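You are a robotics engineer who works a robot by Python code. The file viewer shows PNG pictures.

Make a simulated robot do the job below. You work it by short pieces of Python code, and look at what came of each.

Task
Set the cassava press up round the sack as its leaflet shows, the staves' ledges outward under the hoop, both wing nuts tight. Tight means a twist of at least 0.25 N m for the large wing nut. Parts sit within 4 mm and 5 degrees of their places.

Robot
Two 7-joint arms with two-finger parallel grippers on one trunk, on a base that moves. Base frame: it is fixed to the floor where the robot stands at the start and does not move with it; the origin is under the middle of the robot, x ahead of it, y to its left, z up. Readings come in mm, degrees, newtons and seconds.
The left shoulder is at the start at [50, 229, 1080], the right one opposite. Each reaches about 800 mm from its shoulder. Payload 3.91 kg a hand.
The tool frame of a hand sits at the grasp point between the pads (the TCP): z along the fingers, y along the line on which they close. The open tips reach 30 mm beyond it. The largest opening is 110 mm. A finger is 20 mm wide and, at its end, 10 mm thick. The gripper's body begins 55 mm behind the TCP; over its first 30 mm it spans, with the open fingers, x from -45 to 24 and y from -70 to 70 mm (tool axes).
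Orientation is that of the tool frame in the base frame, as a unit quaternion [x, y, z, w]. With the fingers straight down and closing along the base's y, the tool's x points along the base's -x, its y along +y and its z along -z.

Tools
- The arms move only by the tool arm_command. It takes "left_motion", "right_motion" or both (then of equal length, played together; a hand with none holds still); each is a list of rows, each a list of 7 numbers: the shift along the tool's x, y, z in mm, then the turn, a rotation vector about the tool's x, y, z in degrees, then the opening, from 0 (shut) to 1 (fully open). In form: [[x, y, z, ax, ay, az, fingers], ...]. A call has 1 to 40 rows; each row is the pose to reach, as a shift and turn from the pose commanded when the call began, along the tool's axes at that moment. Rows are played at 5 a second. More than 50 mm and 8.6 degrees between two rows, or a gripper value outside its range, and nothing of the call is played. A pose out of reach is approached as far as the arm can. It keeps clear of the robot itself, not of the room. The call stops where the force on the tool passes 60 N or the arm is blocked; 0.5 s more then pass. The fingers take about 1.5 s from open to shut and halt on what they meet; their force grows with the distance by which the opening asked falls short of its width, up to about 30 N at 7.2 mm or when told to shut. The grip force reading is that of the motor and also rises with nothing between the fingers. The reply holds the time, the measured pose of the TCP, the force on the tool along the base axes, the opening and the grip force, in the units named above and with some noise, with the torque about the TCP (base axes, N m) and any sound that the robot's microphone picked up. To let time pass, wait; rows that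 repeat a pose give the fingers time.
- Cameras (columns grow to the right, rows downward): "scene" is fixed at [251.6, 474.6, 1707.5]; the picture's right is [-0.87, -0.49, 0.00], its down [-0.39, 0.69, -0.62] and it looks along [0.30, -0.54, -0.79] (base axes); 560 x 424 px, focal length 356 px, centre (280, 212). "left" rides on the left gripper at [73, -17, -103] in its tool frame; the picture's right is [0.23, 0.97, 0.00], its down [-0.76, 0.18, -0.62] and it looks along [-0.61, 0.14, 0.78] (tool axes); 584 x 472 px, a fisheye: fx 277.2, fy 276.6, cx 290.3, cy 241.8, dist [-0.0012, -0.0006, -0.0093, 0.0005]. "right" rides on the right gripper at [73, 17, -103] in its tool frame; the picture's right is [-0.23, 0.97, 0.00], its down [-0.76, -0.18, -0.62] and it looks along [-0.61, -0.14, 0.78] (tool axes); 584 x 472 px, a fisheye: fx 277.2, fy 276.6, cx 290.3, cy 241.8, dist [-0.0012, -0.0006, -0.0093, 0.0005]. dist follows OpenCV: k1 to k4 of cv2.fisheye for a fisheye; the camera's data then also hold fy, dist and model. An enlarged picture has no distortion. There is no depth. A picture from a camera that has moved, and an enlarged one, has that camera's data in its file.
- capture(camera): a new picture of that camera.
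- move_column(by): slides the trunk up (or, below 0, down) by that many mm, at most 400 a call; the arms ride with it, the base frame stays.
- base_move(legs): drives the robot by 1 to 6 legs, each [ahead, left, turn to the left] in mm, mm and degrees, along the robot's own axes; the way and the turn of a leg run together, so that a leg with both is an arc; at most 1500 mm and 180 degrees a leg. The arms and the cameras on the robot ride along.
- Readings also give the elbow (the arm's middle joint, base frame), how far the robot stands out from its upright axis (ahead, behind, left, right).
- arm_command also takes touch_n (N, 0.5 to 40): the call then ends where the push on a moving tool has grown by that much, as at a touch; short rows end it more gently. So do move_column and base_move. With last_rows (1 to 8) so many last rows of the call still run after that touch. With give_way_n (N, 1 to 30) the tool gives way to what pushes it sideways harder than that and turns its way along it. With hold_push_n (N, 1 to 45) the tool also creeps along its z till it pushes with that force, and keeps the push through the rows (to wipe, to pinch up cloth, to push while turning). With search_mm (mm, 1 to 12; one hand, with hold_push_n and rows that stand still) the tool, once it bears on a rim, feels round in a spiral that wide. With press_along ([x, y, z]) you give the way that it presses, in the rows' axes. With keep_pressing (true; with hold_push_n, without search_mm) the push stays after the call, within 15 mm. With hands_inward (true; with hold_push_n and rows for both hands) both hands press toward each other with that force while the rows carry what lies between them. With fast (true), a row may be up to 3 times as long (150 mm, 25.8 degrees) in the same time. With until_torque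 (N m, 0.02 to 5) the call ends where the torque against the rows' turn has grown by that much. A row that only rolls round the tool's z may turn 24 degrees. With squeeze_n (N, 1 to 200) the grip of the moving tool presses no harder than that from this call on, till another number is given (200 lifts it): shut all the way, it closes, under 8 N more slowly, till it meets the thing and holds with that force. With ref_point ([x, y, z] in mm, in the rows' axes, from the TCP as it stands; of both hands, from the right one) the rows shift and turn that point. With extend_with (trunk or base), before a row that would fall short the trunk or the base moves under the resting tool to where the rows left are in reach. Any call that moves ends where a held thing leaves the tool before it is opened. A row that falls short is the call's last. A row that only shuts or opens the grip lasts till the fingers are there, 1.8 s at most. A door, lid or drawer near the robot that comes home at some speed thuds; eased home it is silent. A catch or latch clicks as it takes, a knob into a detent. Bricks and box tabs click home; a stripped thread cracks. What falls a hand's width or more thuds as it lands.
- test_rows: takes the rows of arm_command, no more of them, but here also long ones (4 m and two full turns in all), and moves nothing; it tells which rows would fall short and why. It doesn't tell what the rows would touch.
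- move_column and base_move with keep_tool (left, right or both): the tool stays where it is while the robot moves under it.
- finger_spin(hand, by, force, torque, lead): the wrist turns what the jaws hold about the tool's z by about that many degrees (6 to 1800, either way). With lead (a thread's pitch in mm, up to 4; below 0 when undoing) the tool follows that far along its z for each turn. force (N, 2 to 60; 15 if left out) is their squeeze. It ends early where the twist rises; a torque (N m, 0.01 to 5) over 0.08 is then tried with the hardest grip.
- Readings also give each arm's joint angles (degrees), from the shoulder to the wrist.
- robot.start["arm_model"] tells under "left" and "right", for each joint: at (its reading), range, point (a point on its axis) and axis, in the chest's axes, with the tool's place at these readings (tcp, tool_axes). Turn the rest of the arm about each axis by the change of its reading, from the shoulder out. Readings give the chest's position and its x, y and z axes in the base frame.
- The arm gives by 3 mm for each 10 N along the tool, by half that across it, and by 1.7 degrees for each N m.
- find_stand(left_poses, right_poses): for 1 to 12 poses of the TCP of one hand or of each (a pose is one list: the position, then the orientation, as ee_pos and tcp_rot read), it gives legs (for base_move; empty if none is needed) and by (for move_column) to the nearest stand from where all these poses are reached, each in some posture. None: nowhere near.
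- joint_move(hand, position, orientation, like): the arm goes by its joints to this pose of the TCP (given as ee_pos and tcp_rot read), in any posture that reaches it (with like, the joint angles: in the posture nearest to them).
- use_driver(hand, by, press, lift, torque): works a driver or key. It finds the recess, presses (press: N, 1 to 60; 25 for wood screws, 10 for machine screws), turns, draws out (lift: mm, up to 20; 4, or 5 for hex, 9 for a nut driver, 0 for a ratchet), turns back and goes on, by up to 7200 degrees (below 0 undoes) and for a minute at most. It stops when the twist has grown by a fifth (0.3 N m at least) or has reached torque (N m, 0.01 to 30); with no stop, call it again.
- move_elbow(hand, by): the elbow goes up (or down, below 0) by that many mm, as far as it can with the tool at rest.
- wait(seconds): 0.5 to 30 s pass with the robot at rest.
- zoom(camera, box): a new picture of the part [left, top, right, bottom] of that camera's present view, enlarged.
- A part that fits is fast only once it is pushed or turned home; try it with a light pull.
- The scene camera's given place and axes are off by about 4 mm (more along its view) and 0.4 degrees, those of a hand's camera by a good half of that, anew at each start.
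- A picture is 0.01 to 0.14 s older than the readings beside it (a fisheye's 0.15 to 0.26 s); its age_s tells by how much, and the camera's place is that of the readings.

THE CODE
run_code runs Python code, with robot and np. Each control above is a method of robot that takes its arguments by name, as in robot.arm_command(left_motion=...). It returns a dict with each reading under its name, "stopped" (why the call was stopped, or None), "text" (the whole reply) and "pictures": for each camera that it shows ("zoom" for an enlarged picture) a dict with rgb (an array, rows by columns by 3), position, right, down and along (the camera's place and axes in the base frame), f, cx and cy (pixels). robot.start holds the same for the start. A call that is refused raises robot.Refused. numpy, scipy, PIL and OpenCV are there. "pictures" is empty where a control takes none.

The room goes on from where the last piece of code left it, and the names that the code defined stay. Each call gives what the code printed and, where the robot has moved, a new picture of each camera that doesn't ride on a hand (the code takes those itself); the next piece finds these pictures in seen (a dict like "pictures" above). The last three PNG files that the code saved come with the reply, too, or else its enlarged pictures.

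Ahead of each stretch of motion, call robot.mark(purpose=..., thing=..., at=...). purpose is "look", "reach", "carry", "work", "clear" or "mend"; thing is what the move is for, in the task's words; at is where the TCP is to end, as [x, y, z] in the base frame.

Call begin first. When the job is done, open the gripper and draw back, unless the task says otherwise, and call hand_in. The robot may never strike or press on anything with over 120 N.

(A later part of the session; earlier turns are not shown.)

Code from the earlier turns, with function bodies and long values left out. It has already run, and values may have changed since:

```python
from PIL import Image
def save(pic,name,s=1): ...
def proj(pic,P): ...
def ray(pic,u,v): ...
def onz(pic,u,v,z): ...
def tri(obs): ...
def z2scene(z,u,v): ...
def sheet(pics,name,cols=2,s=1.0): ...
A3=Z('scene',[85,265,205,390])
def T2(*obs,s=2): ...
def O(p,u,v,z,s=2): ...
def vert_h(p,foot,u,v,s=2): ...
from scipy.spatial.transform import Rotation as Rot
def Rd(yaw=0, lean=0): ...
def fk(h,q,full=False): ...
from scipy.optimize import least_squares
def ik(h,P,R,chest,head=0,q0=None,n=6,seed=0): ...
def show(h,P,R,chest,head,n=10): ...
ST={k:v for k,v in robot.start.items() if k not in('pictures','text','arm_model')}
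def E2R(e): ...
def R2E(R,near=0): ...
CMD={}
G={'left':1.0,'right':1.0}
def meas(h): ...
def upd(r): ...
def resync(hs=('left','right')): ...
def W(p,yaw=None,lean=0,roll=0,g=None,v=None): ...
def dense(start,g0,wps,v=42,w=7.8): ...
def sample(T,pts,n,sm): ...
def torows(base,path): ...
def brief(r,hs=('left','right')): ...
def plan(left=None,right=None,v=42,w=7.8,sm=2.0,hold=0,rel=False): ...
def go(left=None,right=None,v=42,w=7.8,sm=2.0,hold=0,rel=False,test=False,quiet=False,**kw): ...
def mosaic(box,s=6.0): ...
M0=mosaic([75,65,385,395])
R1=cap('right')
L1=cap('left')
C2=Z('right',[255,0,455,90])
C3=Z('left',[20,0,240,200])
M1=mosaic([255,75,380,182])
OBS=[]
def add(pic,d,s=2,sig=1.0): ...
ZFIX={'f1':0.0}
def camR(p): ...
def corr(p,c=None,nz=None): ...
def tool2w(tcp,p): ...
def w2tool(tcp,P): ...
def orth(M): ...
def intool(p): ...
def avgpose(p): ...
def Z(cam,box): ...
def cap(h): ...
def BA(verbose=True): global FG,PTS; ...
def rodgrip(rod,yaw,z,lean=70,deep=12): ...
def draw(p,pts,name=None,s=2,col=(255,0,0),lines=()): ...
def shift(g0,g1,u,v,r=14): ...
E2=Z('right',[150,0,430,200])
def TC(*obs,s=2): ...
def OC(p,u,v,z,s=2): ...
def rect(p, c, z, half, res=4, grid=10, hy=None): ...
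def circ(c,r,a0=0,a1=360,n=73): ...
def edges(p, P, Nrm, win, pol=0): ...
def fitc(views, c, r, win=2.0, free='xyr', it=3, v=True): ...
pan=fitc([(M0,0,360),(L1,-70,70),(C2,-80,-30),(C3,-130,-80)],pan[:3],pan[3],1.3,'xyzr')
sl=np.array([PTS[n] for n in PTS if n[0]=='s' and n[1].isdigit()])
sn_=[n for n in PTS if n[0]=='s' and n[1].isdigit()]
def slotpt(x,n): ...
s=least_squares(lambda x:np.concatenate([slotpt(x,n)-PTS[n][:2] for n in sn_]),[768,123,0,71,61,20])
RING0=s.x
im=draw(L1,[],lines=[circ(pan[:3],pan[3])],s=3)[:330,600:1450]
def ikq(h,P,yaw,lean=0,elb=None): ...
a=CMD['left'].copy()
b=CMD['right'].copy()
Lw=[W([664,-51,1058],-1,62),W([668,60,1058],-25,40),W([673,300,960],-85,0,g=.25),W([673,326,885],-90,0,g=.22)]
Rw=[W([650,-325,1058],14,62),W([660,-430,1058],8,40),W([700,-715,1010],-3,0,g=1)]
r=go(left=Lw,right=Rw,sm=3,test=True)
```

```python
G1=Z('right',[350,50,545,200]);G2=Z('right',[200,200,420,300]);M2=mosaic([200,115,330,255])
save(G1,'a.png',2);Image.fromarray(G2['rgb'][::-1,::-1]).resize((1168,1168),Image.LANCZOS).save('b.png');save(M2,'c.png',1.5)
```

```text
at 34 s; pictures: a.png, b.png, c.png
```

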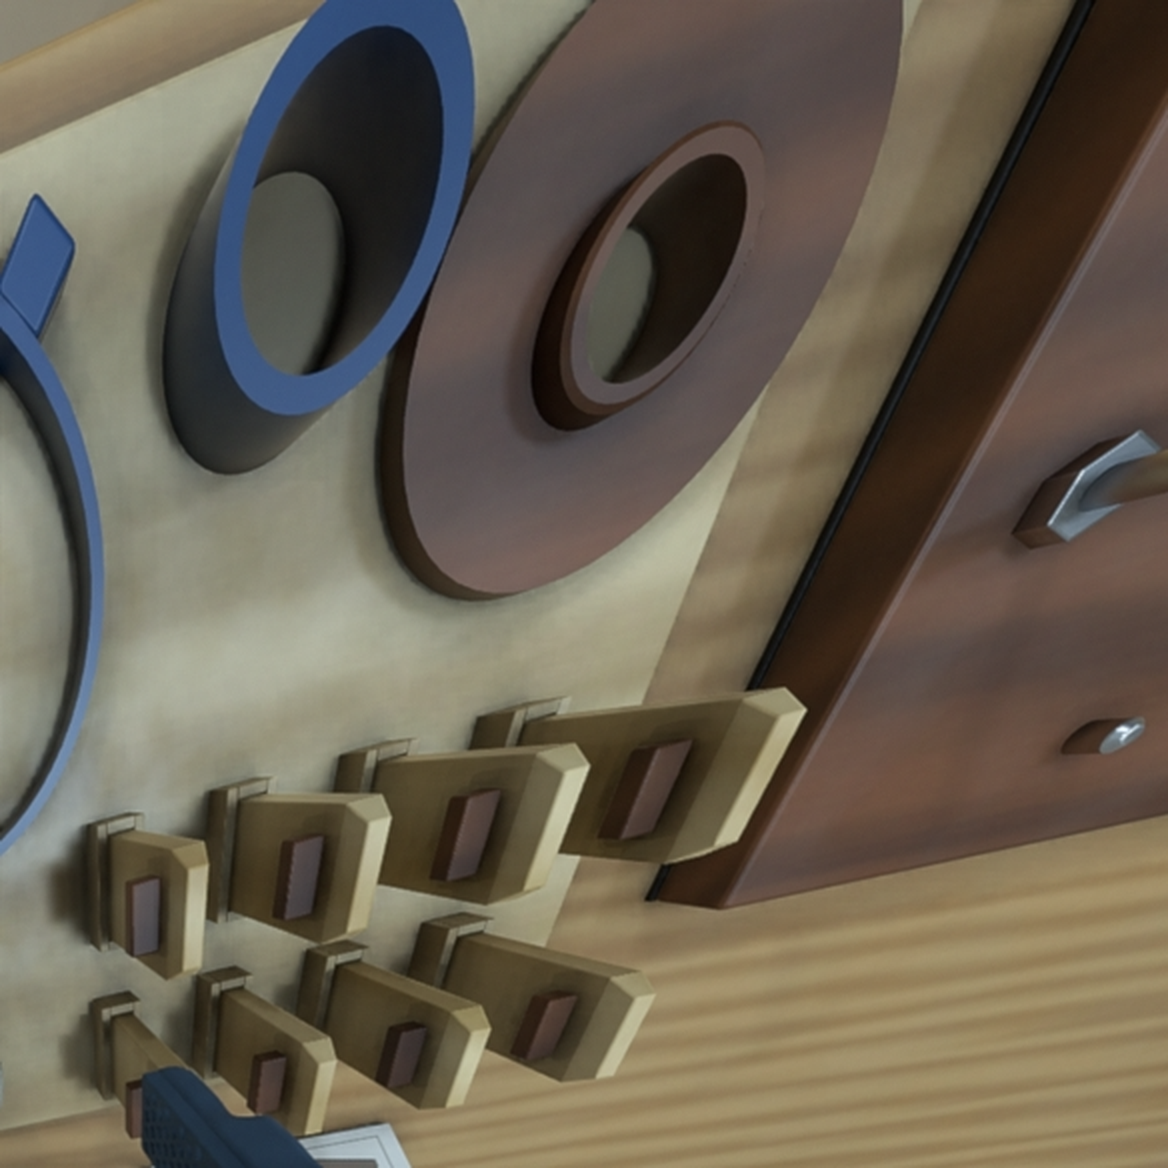

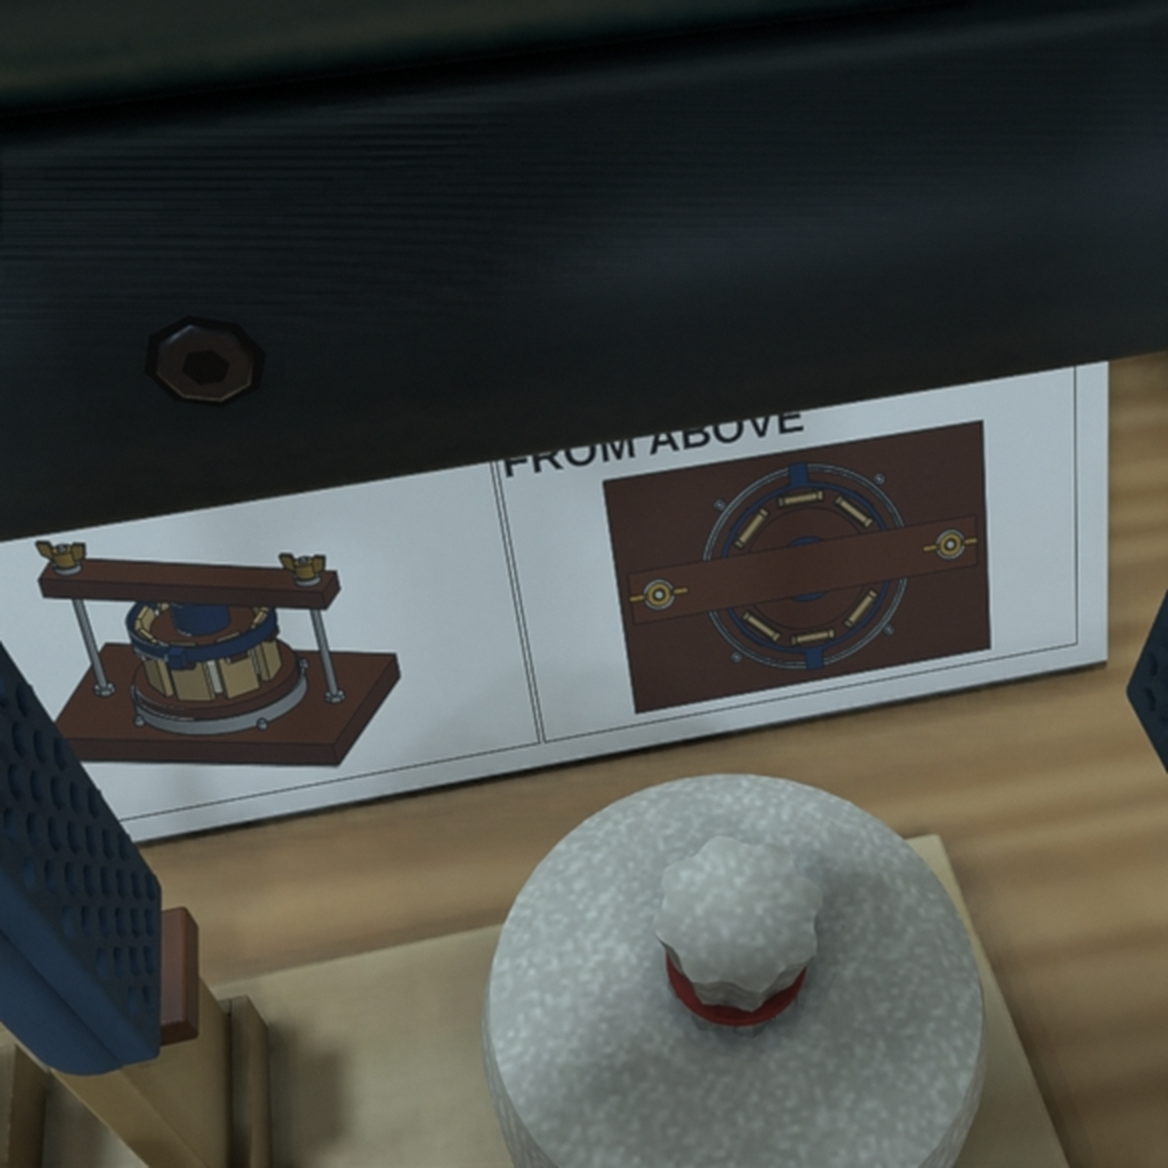

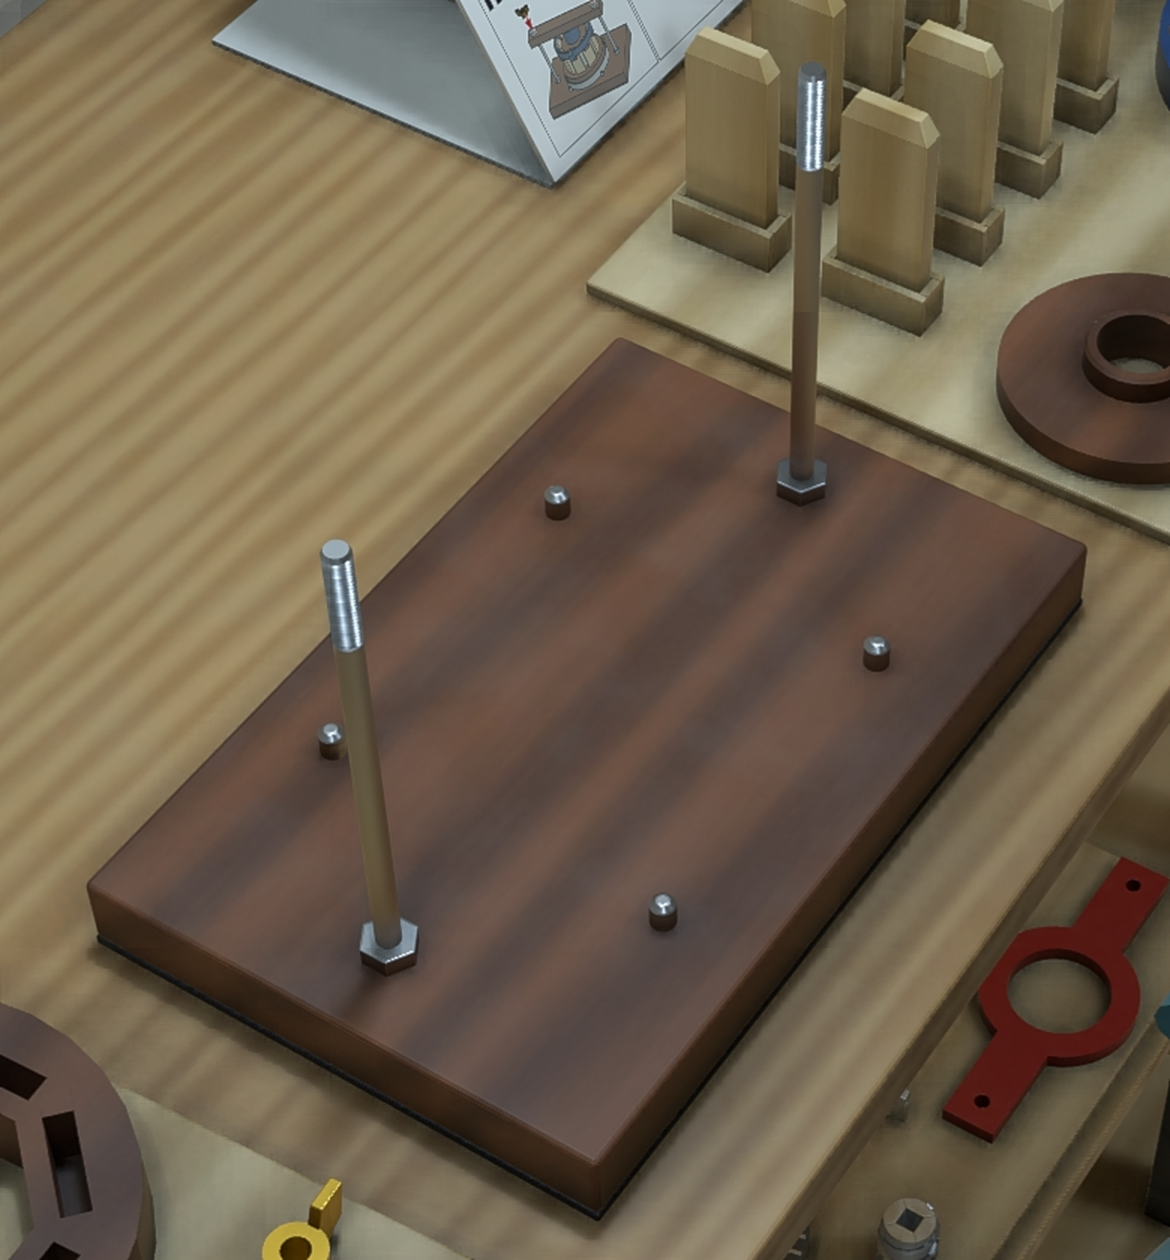

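```python
pins={n:OC(M2,*uv,826,1.5) for n,uv in dict(BR=(557,493),FR=(877,643),FL=(663,902),BL=(330,731)).items()}
print(pins,np.mean(list(pins.values()),0))
tl=OC(M2,336,550,1016.6,1.5);tr=OC(M2,812,71,1016.6,1.5);print(tl,tr,(tl+tr)/2,np.linalg.norm(tl-tr),np.degrees(np.arctan2(*(tl-tr)[:2])))
print(OC(M2,388,940,821.7,1.5),OC(M2,802,474,821.7,1.5))
print(TC((M2,557/1.5*2,493/1.5*2),(G1,1129,733)),TC((M2,557/1.5*2,493/1.5*2),(E2,660,477)))
H1=Z('left',[255,50,520,300])
pan2=fitc([(H1,-60,150)],pan[:3],pan[3],1.5,'xy')
pan2=fitc([(H1,-60,150),(M0,0,360)],pan[:3],pan[3],1.5,'xyzr')
draw(H1,[],'a.png',lines=[circ(pan[:3],pan[3]),circ(pan[:3],93.5)])
```

```text
{'BR': array([ 736.7, -264.1,  826. ]), 'FR': array([ 592.4, -255.1,  826. ]), 'FL': array([ 601.3, -111.1,  826. ]), 'BL': array([ 746.1, -120.1,  826. ])} [ 669.1 -187.6  826. ]
[ 676.8  -52.9 1016.6] [ 659.7 -321.5 1016.6] [ 668.3 -187.2 1016.6] 269.0823555008003 3.6427341328191933
[678.  -53.  821.7] [ 660.8 -323.2  821.7]
(array([ 736.5, -264.3,  825.6]), array([0.3, 0.3])) (array([ 737.2, -264.8,  826.2]), array([0.8, 0.8]))
circle [766.88, 325.51, 808.8, 96.38] n 52 med 0.13
circle [770.21, 325.59, 805.56, 96.72] n 122 med 0.07
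at 34 s; pictures: a.png
```

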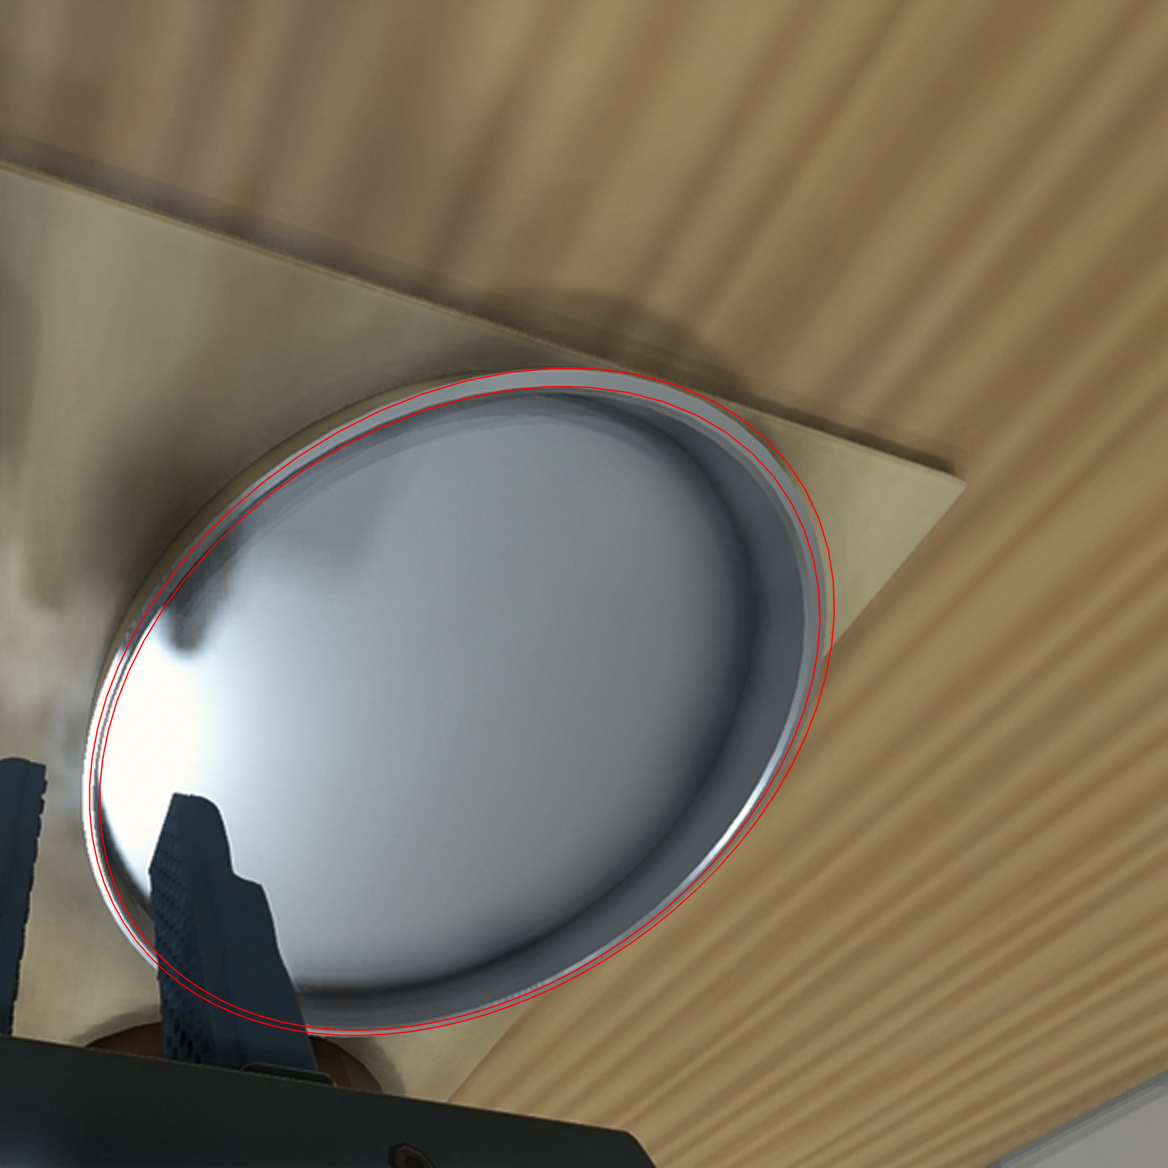

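```python
H2=Z('left',[140,0,270,110]);save(H2,'a.png',2)
H3=Z('right',[195,0,375,110]);save(H3,'b.png',2)
save(M1,'c.png',1.7)
```

```text
at 34 s; pictures: a.png, b.png, c.png
```

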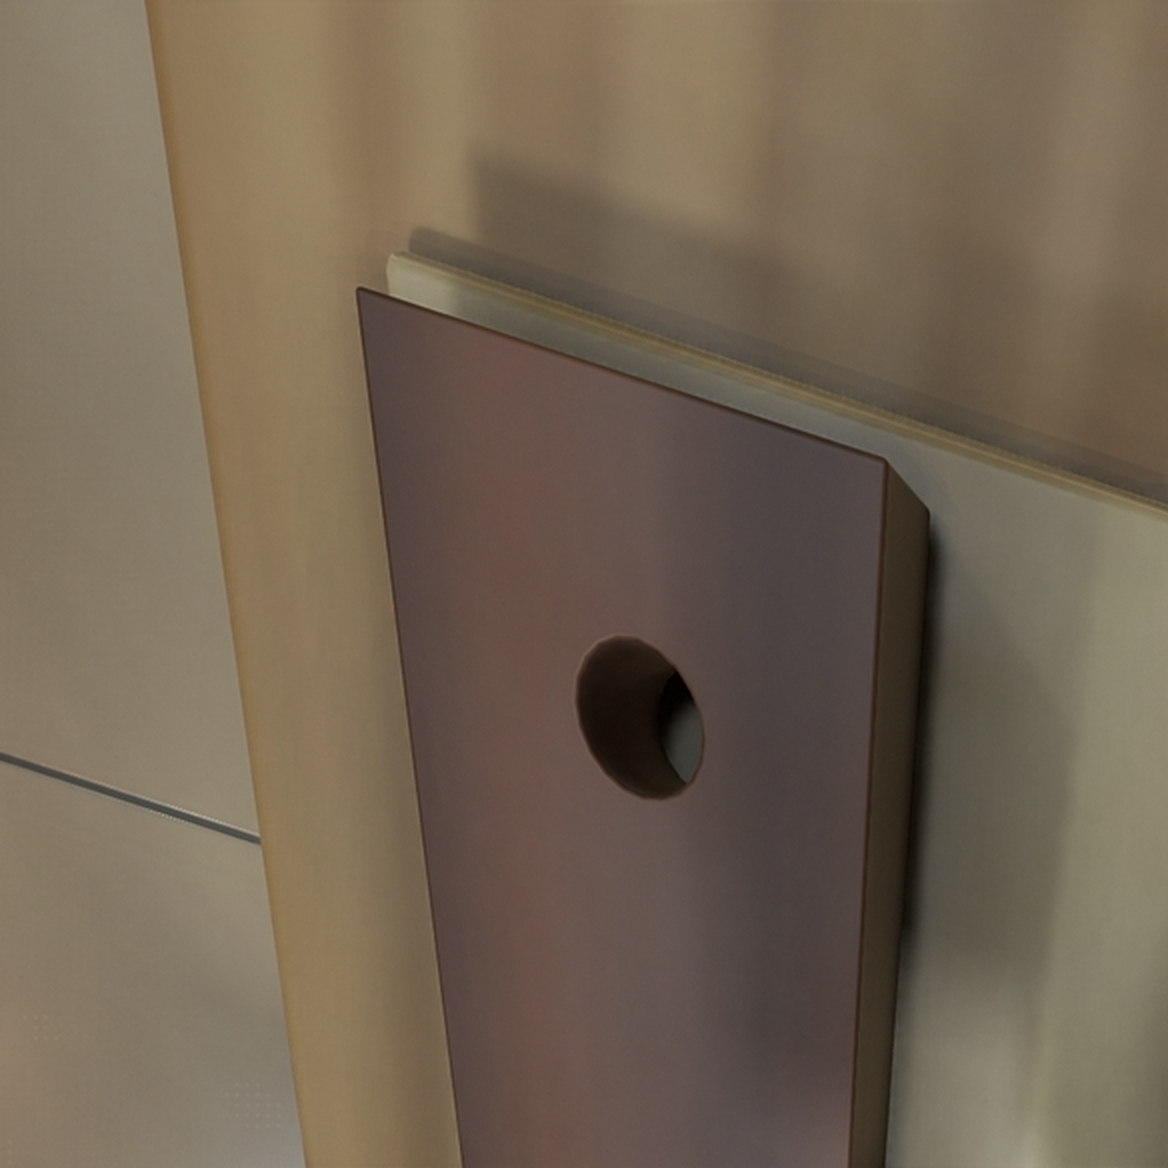

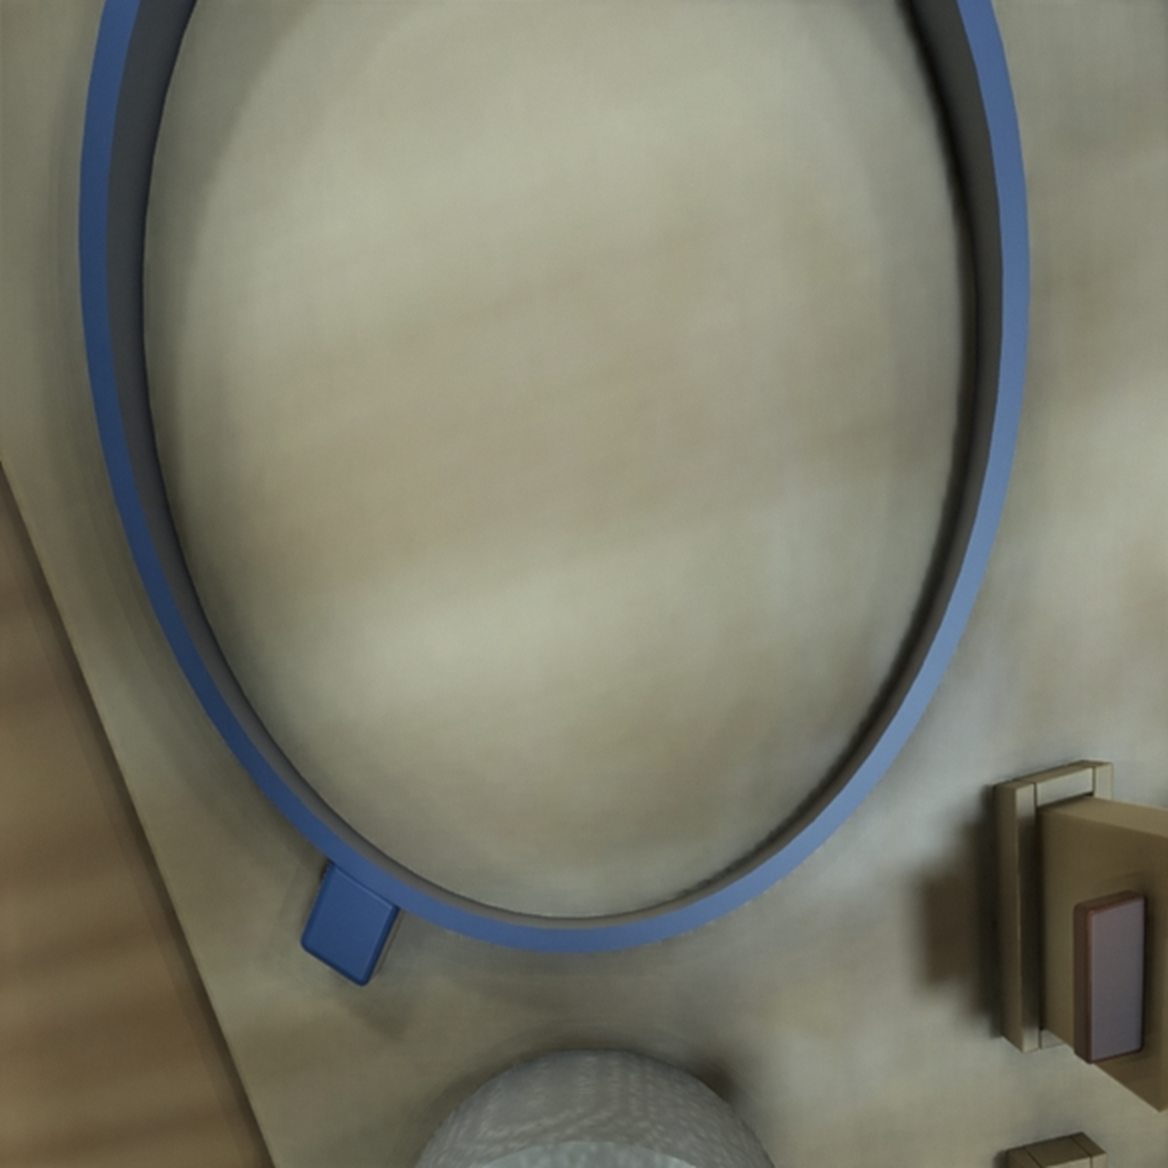

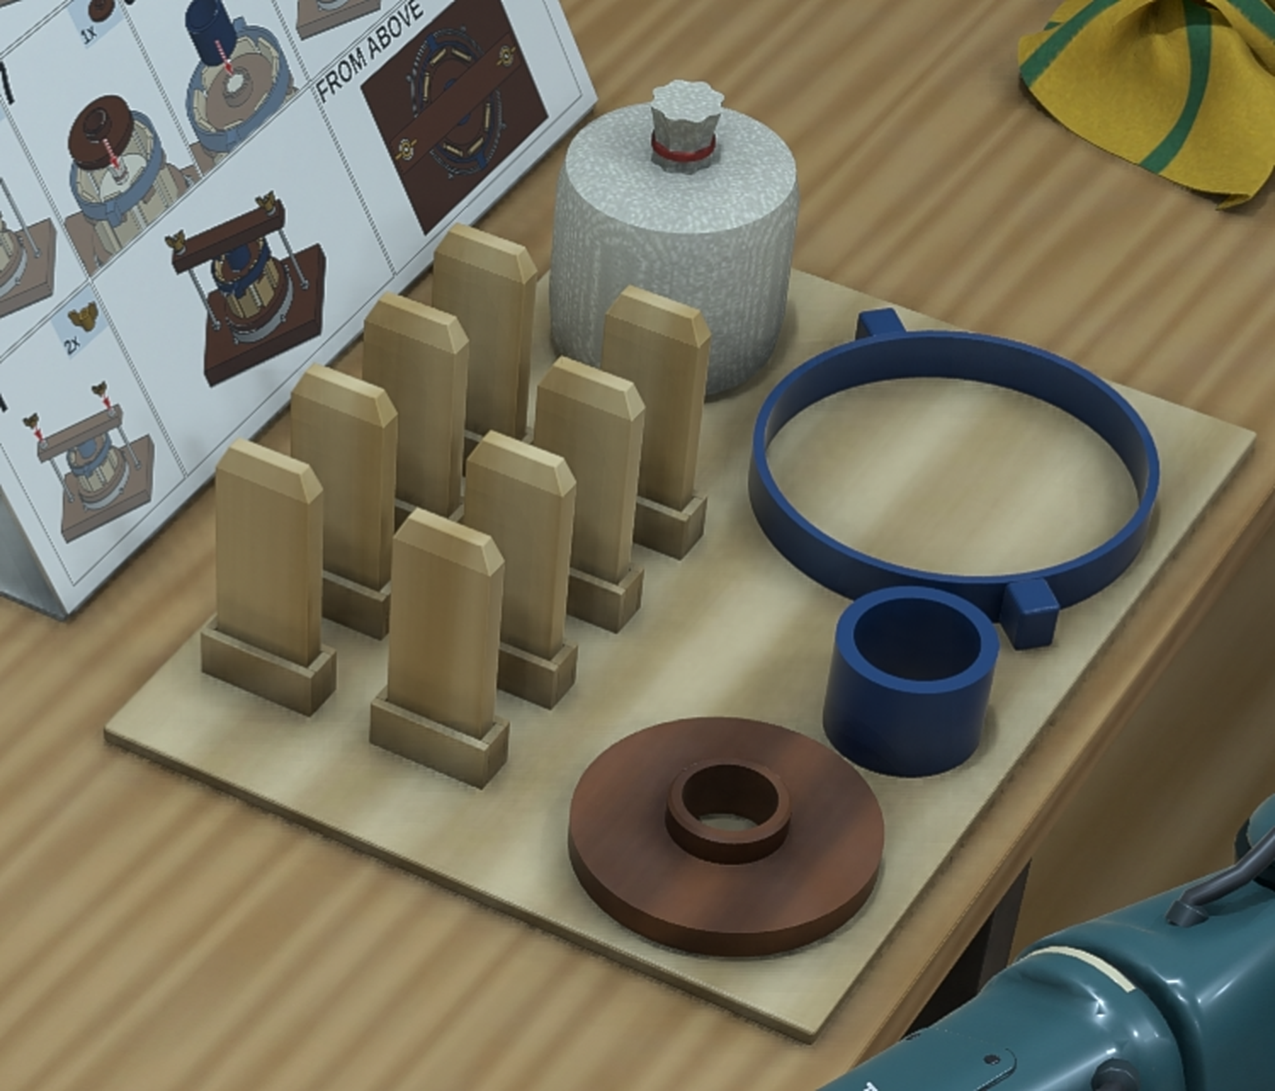

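```python
add(H2,{'bh2':(640,717),'bc3':(358,289),'bc4':(884,460)},sig=1.5);add(A3,{'bc3':(740,777),'bc4':(629,705),'tl3':(154,418)});add(H1,{'tl3':(966,484)})
add(M1,{'lfTL':(361,85),'lfBL':(425,234),'lfBR':(550,104),'lugx':(858,313),'lugy':(894,307),'h3a':(689,522),'h3b':(707,497),'boss':(729,795)},s=1.7)
add(G2,{'lfTL':(1168-604,1168-481),'lfBL':(1168-636,1168-713),'lfBR':(1168-991,1168-648)})
add(H3,{'lugx':(365,987),'lugy':(301,947),'h3a':(1112,763),'h3b':(1014,785)},sig=1.5)
add(M2,{'qBR':(557,493),'qFR':(877,643),'qFL':(663,902),'qBL':(330,731),'rodL':(336,550),'rodR':(812,71)},s=1.5);add(G1,{'qBR':(1129,733)})
BA()
for n in('bh1','bh2','bc3','bc4','tl3','lugx','lugy','h3a','h3b','boss','qBR','s180op'): print(n,PTS[n])
pan2=fitc([(H1,-40,170)],[768.5,326,807.5],96.4,2,'xyz')
pan=fitc([(H1,-40,170),(M0,0,360)],pan2[:3],pan2[3],1.2,'xyzr')
draw(H1,[],'a.png',lines=[circ(pan[:3],pan[3]),circ(pan[:3],93.5)])
```

```text
scene [5.5, -2.27, -0.05, 0.05, -0.12, 0.33] +- [1.75, 1.92, 1.26, 0.09, 0.09, 0.07]
left [0.89, -1.55, 0.53, -0.13, 0.12, 0.07] +- [0.21, 0.38, 0.48, 0.09, 0.06, 0.06]
right [-1.04, 1.15, 1.52, 0.09, -0.03, 0.12] +- [0.22, 0.36, 0.41, 0.08, 0.07, 0.05]
finger [9.85, 0.97, 29.66] nuis max [0.32, 0.16, 0.17, 0.02, 0.03, 0.03]
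rms 0.39381044100967344 [('boss', 'scene', [0.2, 2.1])]
bh1 [602.4 123.1 812.1]
bh2 [599.7 393.8 814. ]
bc3 [574.6 418.2 810.6]
bc4 [622.8 418.2 813.3]
tl3 [872.8 425.9 778.3]
lugx [ 659.3 -763.   804.8]
lugy [ 648.2 -773.2  805.2]
h3a [ 663.3 -604.7  806.2]
h3b [ 662.4 -623.1  805.4]
boss [ 580.5 -462.8  812.2]
qBR [ 736.9 -264.   825.3]
s180op [698.4 102.  819.9]
circle [766.41, 325.19, 809.02, 96.4] n 51 med 0.05
circle [765.75, 325.71, 810.15, 95.76] n 96 med 0.1
at 34 s; pictures: a.png
```

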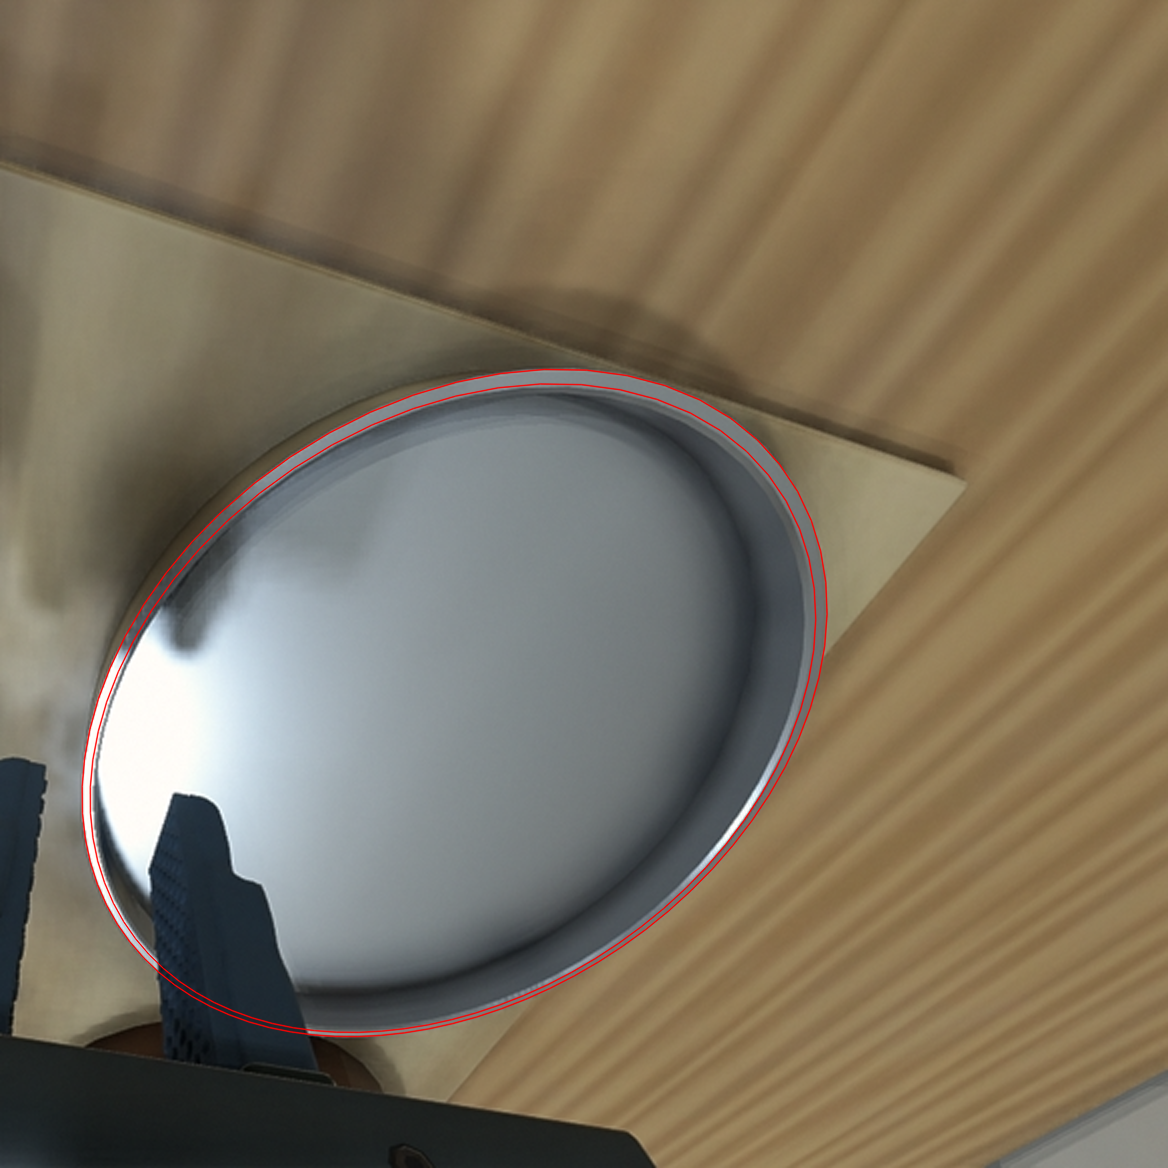

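```python
OBS[:]=[o for o in OBS if o[0]!='tl3' and not(o[0]=='boss' and o[1] is M1)];ZFIX.update(bh2=812,bc3=812,bc4=812);BA()
pan=fitc([(H1,-40,170),(M0,0,360)],pan[:3],pan[3],1.2,'xyzr')
gp=np.array([pan[0]-(pan[3]-1.5),pan[1],824.5])
robot.mark(purpose='reach',thing='pan',at=gp.round(0).tolist())
go(left=[W(gp+[0,0,25],-90,g=.2),W(gp,-90,g=.18,v=14)],v=25,rel=True)
def grip(h,g=0,hold=1,**kw):
    r=upd(robot.arm_command(**{h+'_motion':[[0,0,0,0,0,0,g]]*(1+hold)},**kw));G[h]=g
    if r['stopped']: resync([h])
    brief(r,[h]);return r
grip('left',0)
PG=meas('left')
robot.mark(purpose='carry',thing='pan',at=(gp+[0,0,50]).round(0).tolist())
go(left=[W(CMD['left'][:3]+[0,0,50],*CMD['left'][3:])],v=14,sm=3,hold=1)
H4=Z('left',[255,50,540,330]);N3=Z('scene',[85,240,200,360])
draw(H4,[],'a.png',lines=[circ(np.r_[pan[:2],pan[2]+50],pan[3])]);draw(N3,[],'b.png',lines=[circ(np.r_[pan[:2],pan[2]+50],pan[3])])
```

```text
scene [5.14, -3.24, -1.01, 0.01, -0.09, 0.26] +- [1.72, 2.04, 1.32, 0.09, 0.09, 0.07]
left [0.86, -1.37, 0.25, -0.09, 0.13, 0.09] +- [0.22, 0.38, 0.49, 0.08, 0.06, 0.06]
right [-1.07, 1.31, 1.36, 0.14, -0.02, 0.12] +- [0.22, 0.37, 0.42, 0.08, 0.07, 0.05]
finger [9.86, 1.03, 29.64] nuis max [0.36, 0.2, 0.17, 0.01, 0.02, 0.03]
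rms 0.36724111814434707 [('lfBR', 'right', [0.2, 1.5])]
circle [764.82, 326.69, 812.17, 94.76] n 116 med 0.14
t 35.5 stopped: None
  left [669.9 326.2 825.8 -90.2   0.   -0.2] F [ 0.2 -0.8 -0.5] T [-0.02, 0.04, 0.05] w 20.6 gf 0.1 q [65, 75, -80, 82, 86, -76, -81]
  >> left joints allow a turn about the tool's z of: [90.0, -250.0] | stops so far: 1
t 36.6 stopped: None
  left [669.9 326.2 825.9 -90.4  -0.    0. ] F [-0.1 -0.2  0.3] T [0.05, -0.09, -0.18] w 3.9 gf 30.5 q [65, 75, -80, 82, 86, -76, -81]
  >> left joints allow a turn about the tool's z of: [90.0, -250.0] | stops so far: 1
t 38.3 stopped: None
  left [669.7 329.6 875.1 -90.   -0.1  -0.1] F [-0.2 -0.6 -4.5] T [0.03, 0.38, 0.02] w 4.0 gf 30.0 q [69, 78, -76, 85, 86, -83, -80]
  >> left joints allow a turn about the tool's z of: [90.0, -250.0] | stops so far: 1
at 38 s; pictures: scene, a.png, b.png
```

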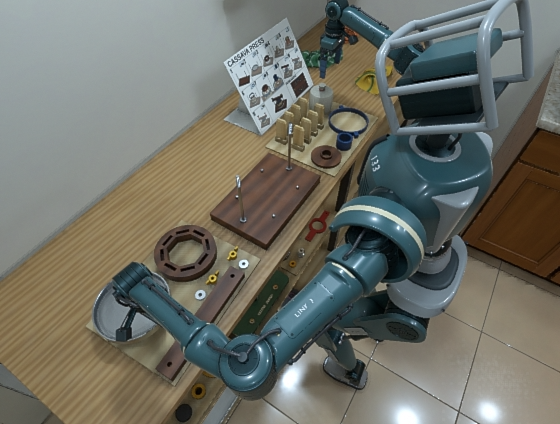

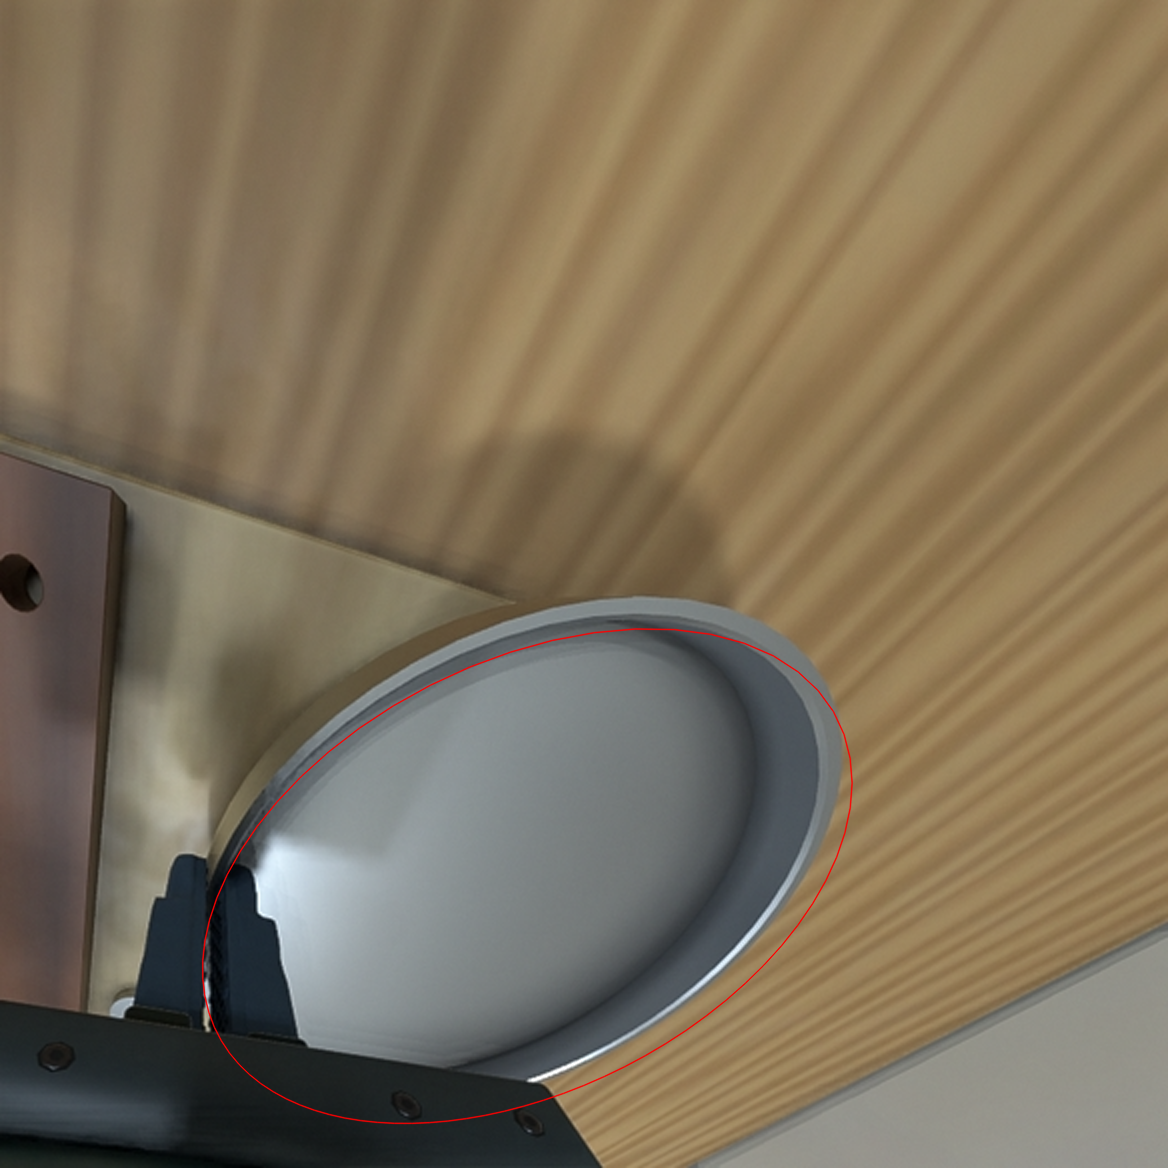

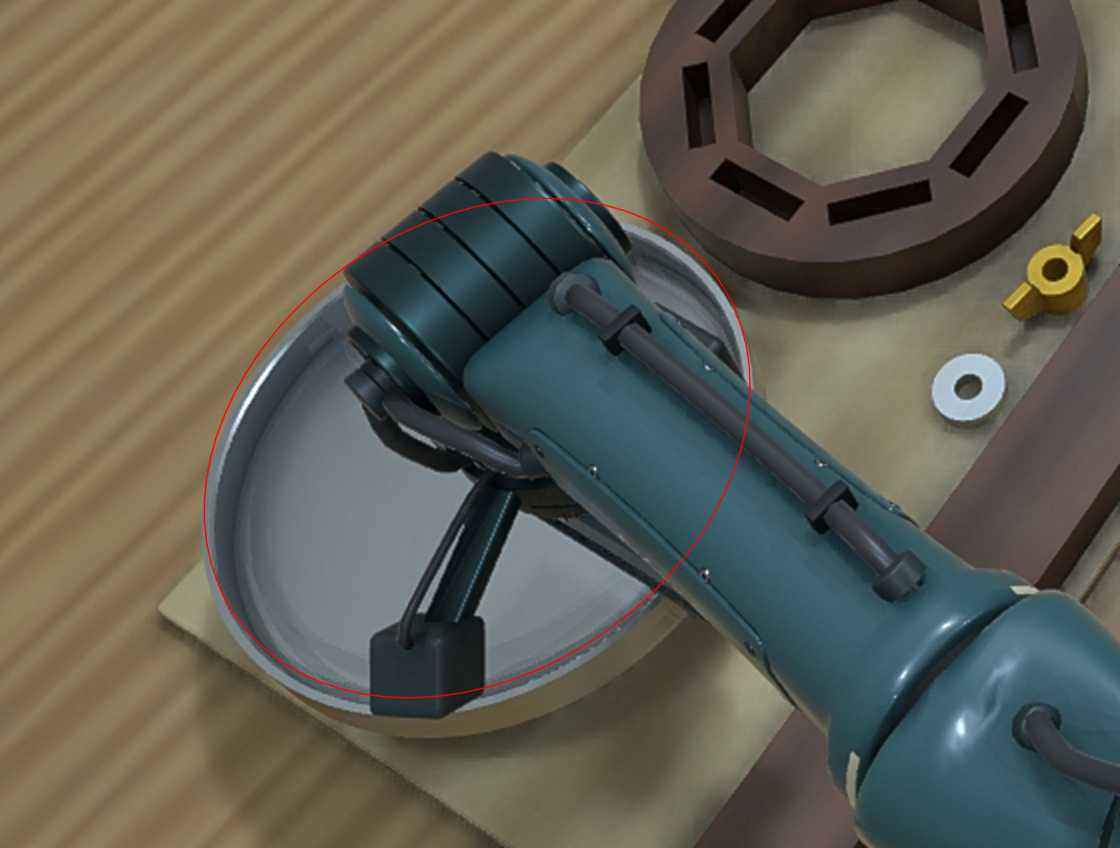

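```python
def tcirc(x,r,a0=0,a1=360,n=73,dz=0):
    R=Rot.from_rotvec(np.radians([x[3],x[4],0]));a=np.radians(np.linspace(a0,a1,n))
    N_=R.apply(np.stack([np.cos(a),np.sin(a),0*a],1));return x[:3]+r*N_+R.apply([0,0,dz]),N_
def tres(x,r,E):
    n=Rot.from_rotvec(np.radians([x[3],x[4],0])).apply([0,0,1]);out=[]
    for o,d,rr,dz in E:
        c=x[:3]+n*dz;P=o+d*(((c-o)@n)/(d@n))[:,None];out.append(np.linalg.norm(P-c,axis=1)-(rr or r))
    return np.concatenate(out)
def tfit_pts(obs,x0,r,s=2):
    E=[(np.array(corr(p)['position']),np.array([ray(corr(p),u/s,v/s) for u,v in uv]),None,0) for p,uv in obs]
    sol=least_squares(tres,np.array(x0,float),args=(r,E));print('pts fit',sol.x.round(2).tolist(),np.abs(sol.fun).max().round(2));return sol.x
def tfit(views,x,r,win=1.2,it=3,prior=None):
    # views: (pic,a0,a1,radius or None,dz)
    x=np.array(x,float);x0=x.copy()
    for k in range(it):
        E=[]
        for vw in views:
            p,a0,a1=vw[:3];rr=vw[3] if len(vw)>3 else None;dz=vw[4] if len(vw)>4 else 0
            P,Nn=tcirc(x,rr or r,a0,a1,max(6,int(abs(a1-a0)/3)),dz);uv,ok,_=edges(p,P,Nn,win);q=corr(p)
            if ok.any(): E.append((np.array(q['position']),np.array([ray(q,*w_) for w_ in uv[ok]]),rr,dz))
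        f=(lambda y:tres(y,r,E)) if prior is None else (lambda y:np.r_[tres(y,r,E),(y-x0)/np.array(prior)*.2])
        sol=least_squares(f,x,loss='cauchy',f_scale=.25);x=sol.x
    print('tfit',x.round(2).tolist(),'n',len(sol.fun),'med',np.median(np.abs(sol.fun)).round(2));return x
x=tfit_pts([(H4,[(640,597),(740,612),(825,686),(840,750),(800,890),(700,992),(600,1052),(540,1080),(400,666),(300,745)]),(N3,[(207,530),(222,630),(300,693),(430,716),(560,692),(640,222),(720,280),(748,370)])],[766,330,850,0,4],96)
x=tfit([(H4,-60,150),(N3,0,130),(N3,-110,-60)],x,96)
sheet([draw(H4,[],s=1,lines=[tcirc(x,96)[0],tcirc(x,93)[0]]),draw(N3,[],s=1,lines=[tcirc(x,96)[0],tcirc(x,93)[0]])],'a.png',2,1.4)
print(w2tool(meas('left'),x[:3]),CMD['left'],ST['chest position'],ST['chest axes'])
```

```text
pts fit [762.19, 330.24, 855.98, 0.73, 0.55] 3.36
tfit [764.27, 330.49, 855.09, 0.61, 0.75] n 98 med 0.1
[ 0.9 94.6 19.9] [670.1 328.1 875.2 -90.2   0.1   0.1] [218.8, -162.9, 1127.9] [[0.9992, -0.0406, -0.0003], [0.0406, 0.9992, -0.0004], [0.0003, 0.0004, 1.0]]
at 38 s; pictures: a.png
```

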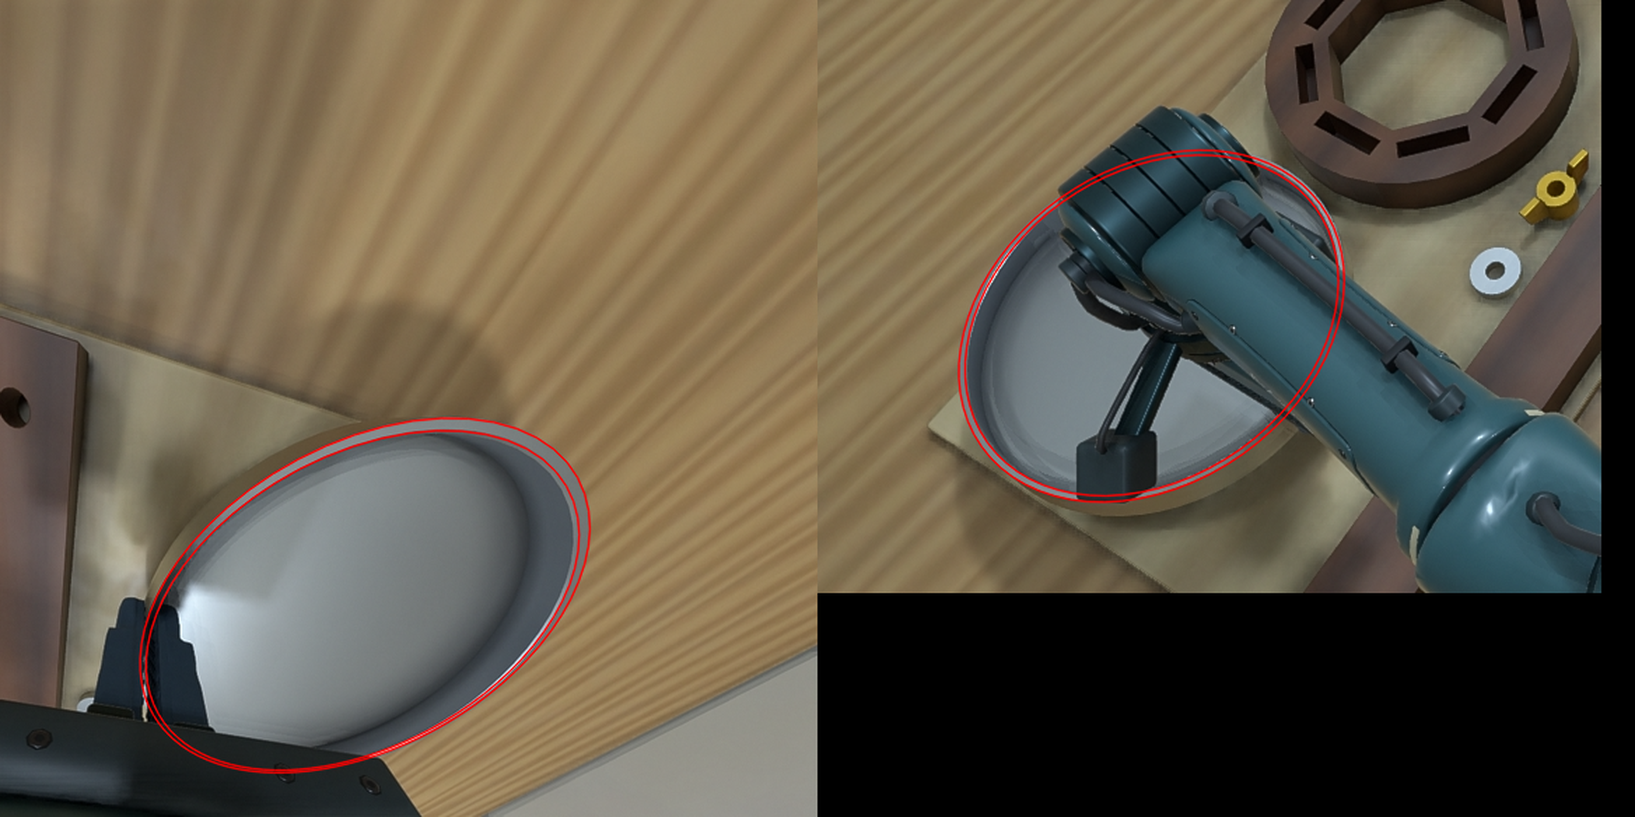

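```python
PC=np.array([669.0,-187.4]);BY=-3.6
off=np.array([0.9,94.6,19.9])
def tcp_for(P,e,off): return np.array(P,float)-E2R(e).apply(off)
t=tcp_for([*PC,813.5+20+24],[-90,0,0],off);print(t)
Lw=[W([655,270,990],-90),W([620,110,1078],-90),W([t[0],t[1]+10,1078],-90),W([t[0],t[1],1020],-90),W(t,-90,v=30)]
r=go(left=Lw,v=34,sm=4,test=True)
if 'every row' in r['text']:
    robot.mark(purpose='carry',thing='pan',at=t.round(0).tolist())
    go(left=Lw,v=34,sm=4)
    H4=Z('left',[235,30,560,340]);N3=Z('scene',[210,150,320,240])
    x0=np.r_[tool2w(meas('left'),off),0.6,.75]
    x=tfit([(H4,-60,150),(N3,-90,60)],x0,96,win=2,prior=[3,3,2,1,1])
    draw(H4,[PTS.get(k,OC(M2,*uv,826,1.5)) for k,uv in dict(qBR=(557,493),qFR=(877,643),qFL=(663,902),qBL=(330,731)).items()],'a.png',lines=[tcirc(x,96)[0]]);draw(N3,[],'b.png',lines=[tcirc(x,96)[0]])
```

```text
[ 574.4 -188.3  877.4]
29 rows: every row is in reach
t 44.6 stopped: None
  left [ 575.1 -188.5  877.9  -90.1   -0.1   -0.1] F [-0.9 -1.2 -4.6] T [-0.01, 0.39, 0.01] w 4.1 gf 29.8 q [87, 14, -97, 107, 85, -83, 6]
  >> left joints allow a turn about the tool's z of: [170.0, -170.0] | stops so far: 1
tfit [667.96, -187.58, 859.64, 0.87, 1.48] n 100 med 0.16
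at 45 s; pictures: scene, a.png, b.png
```

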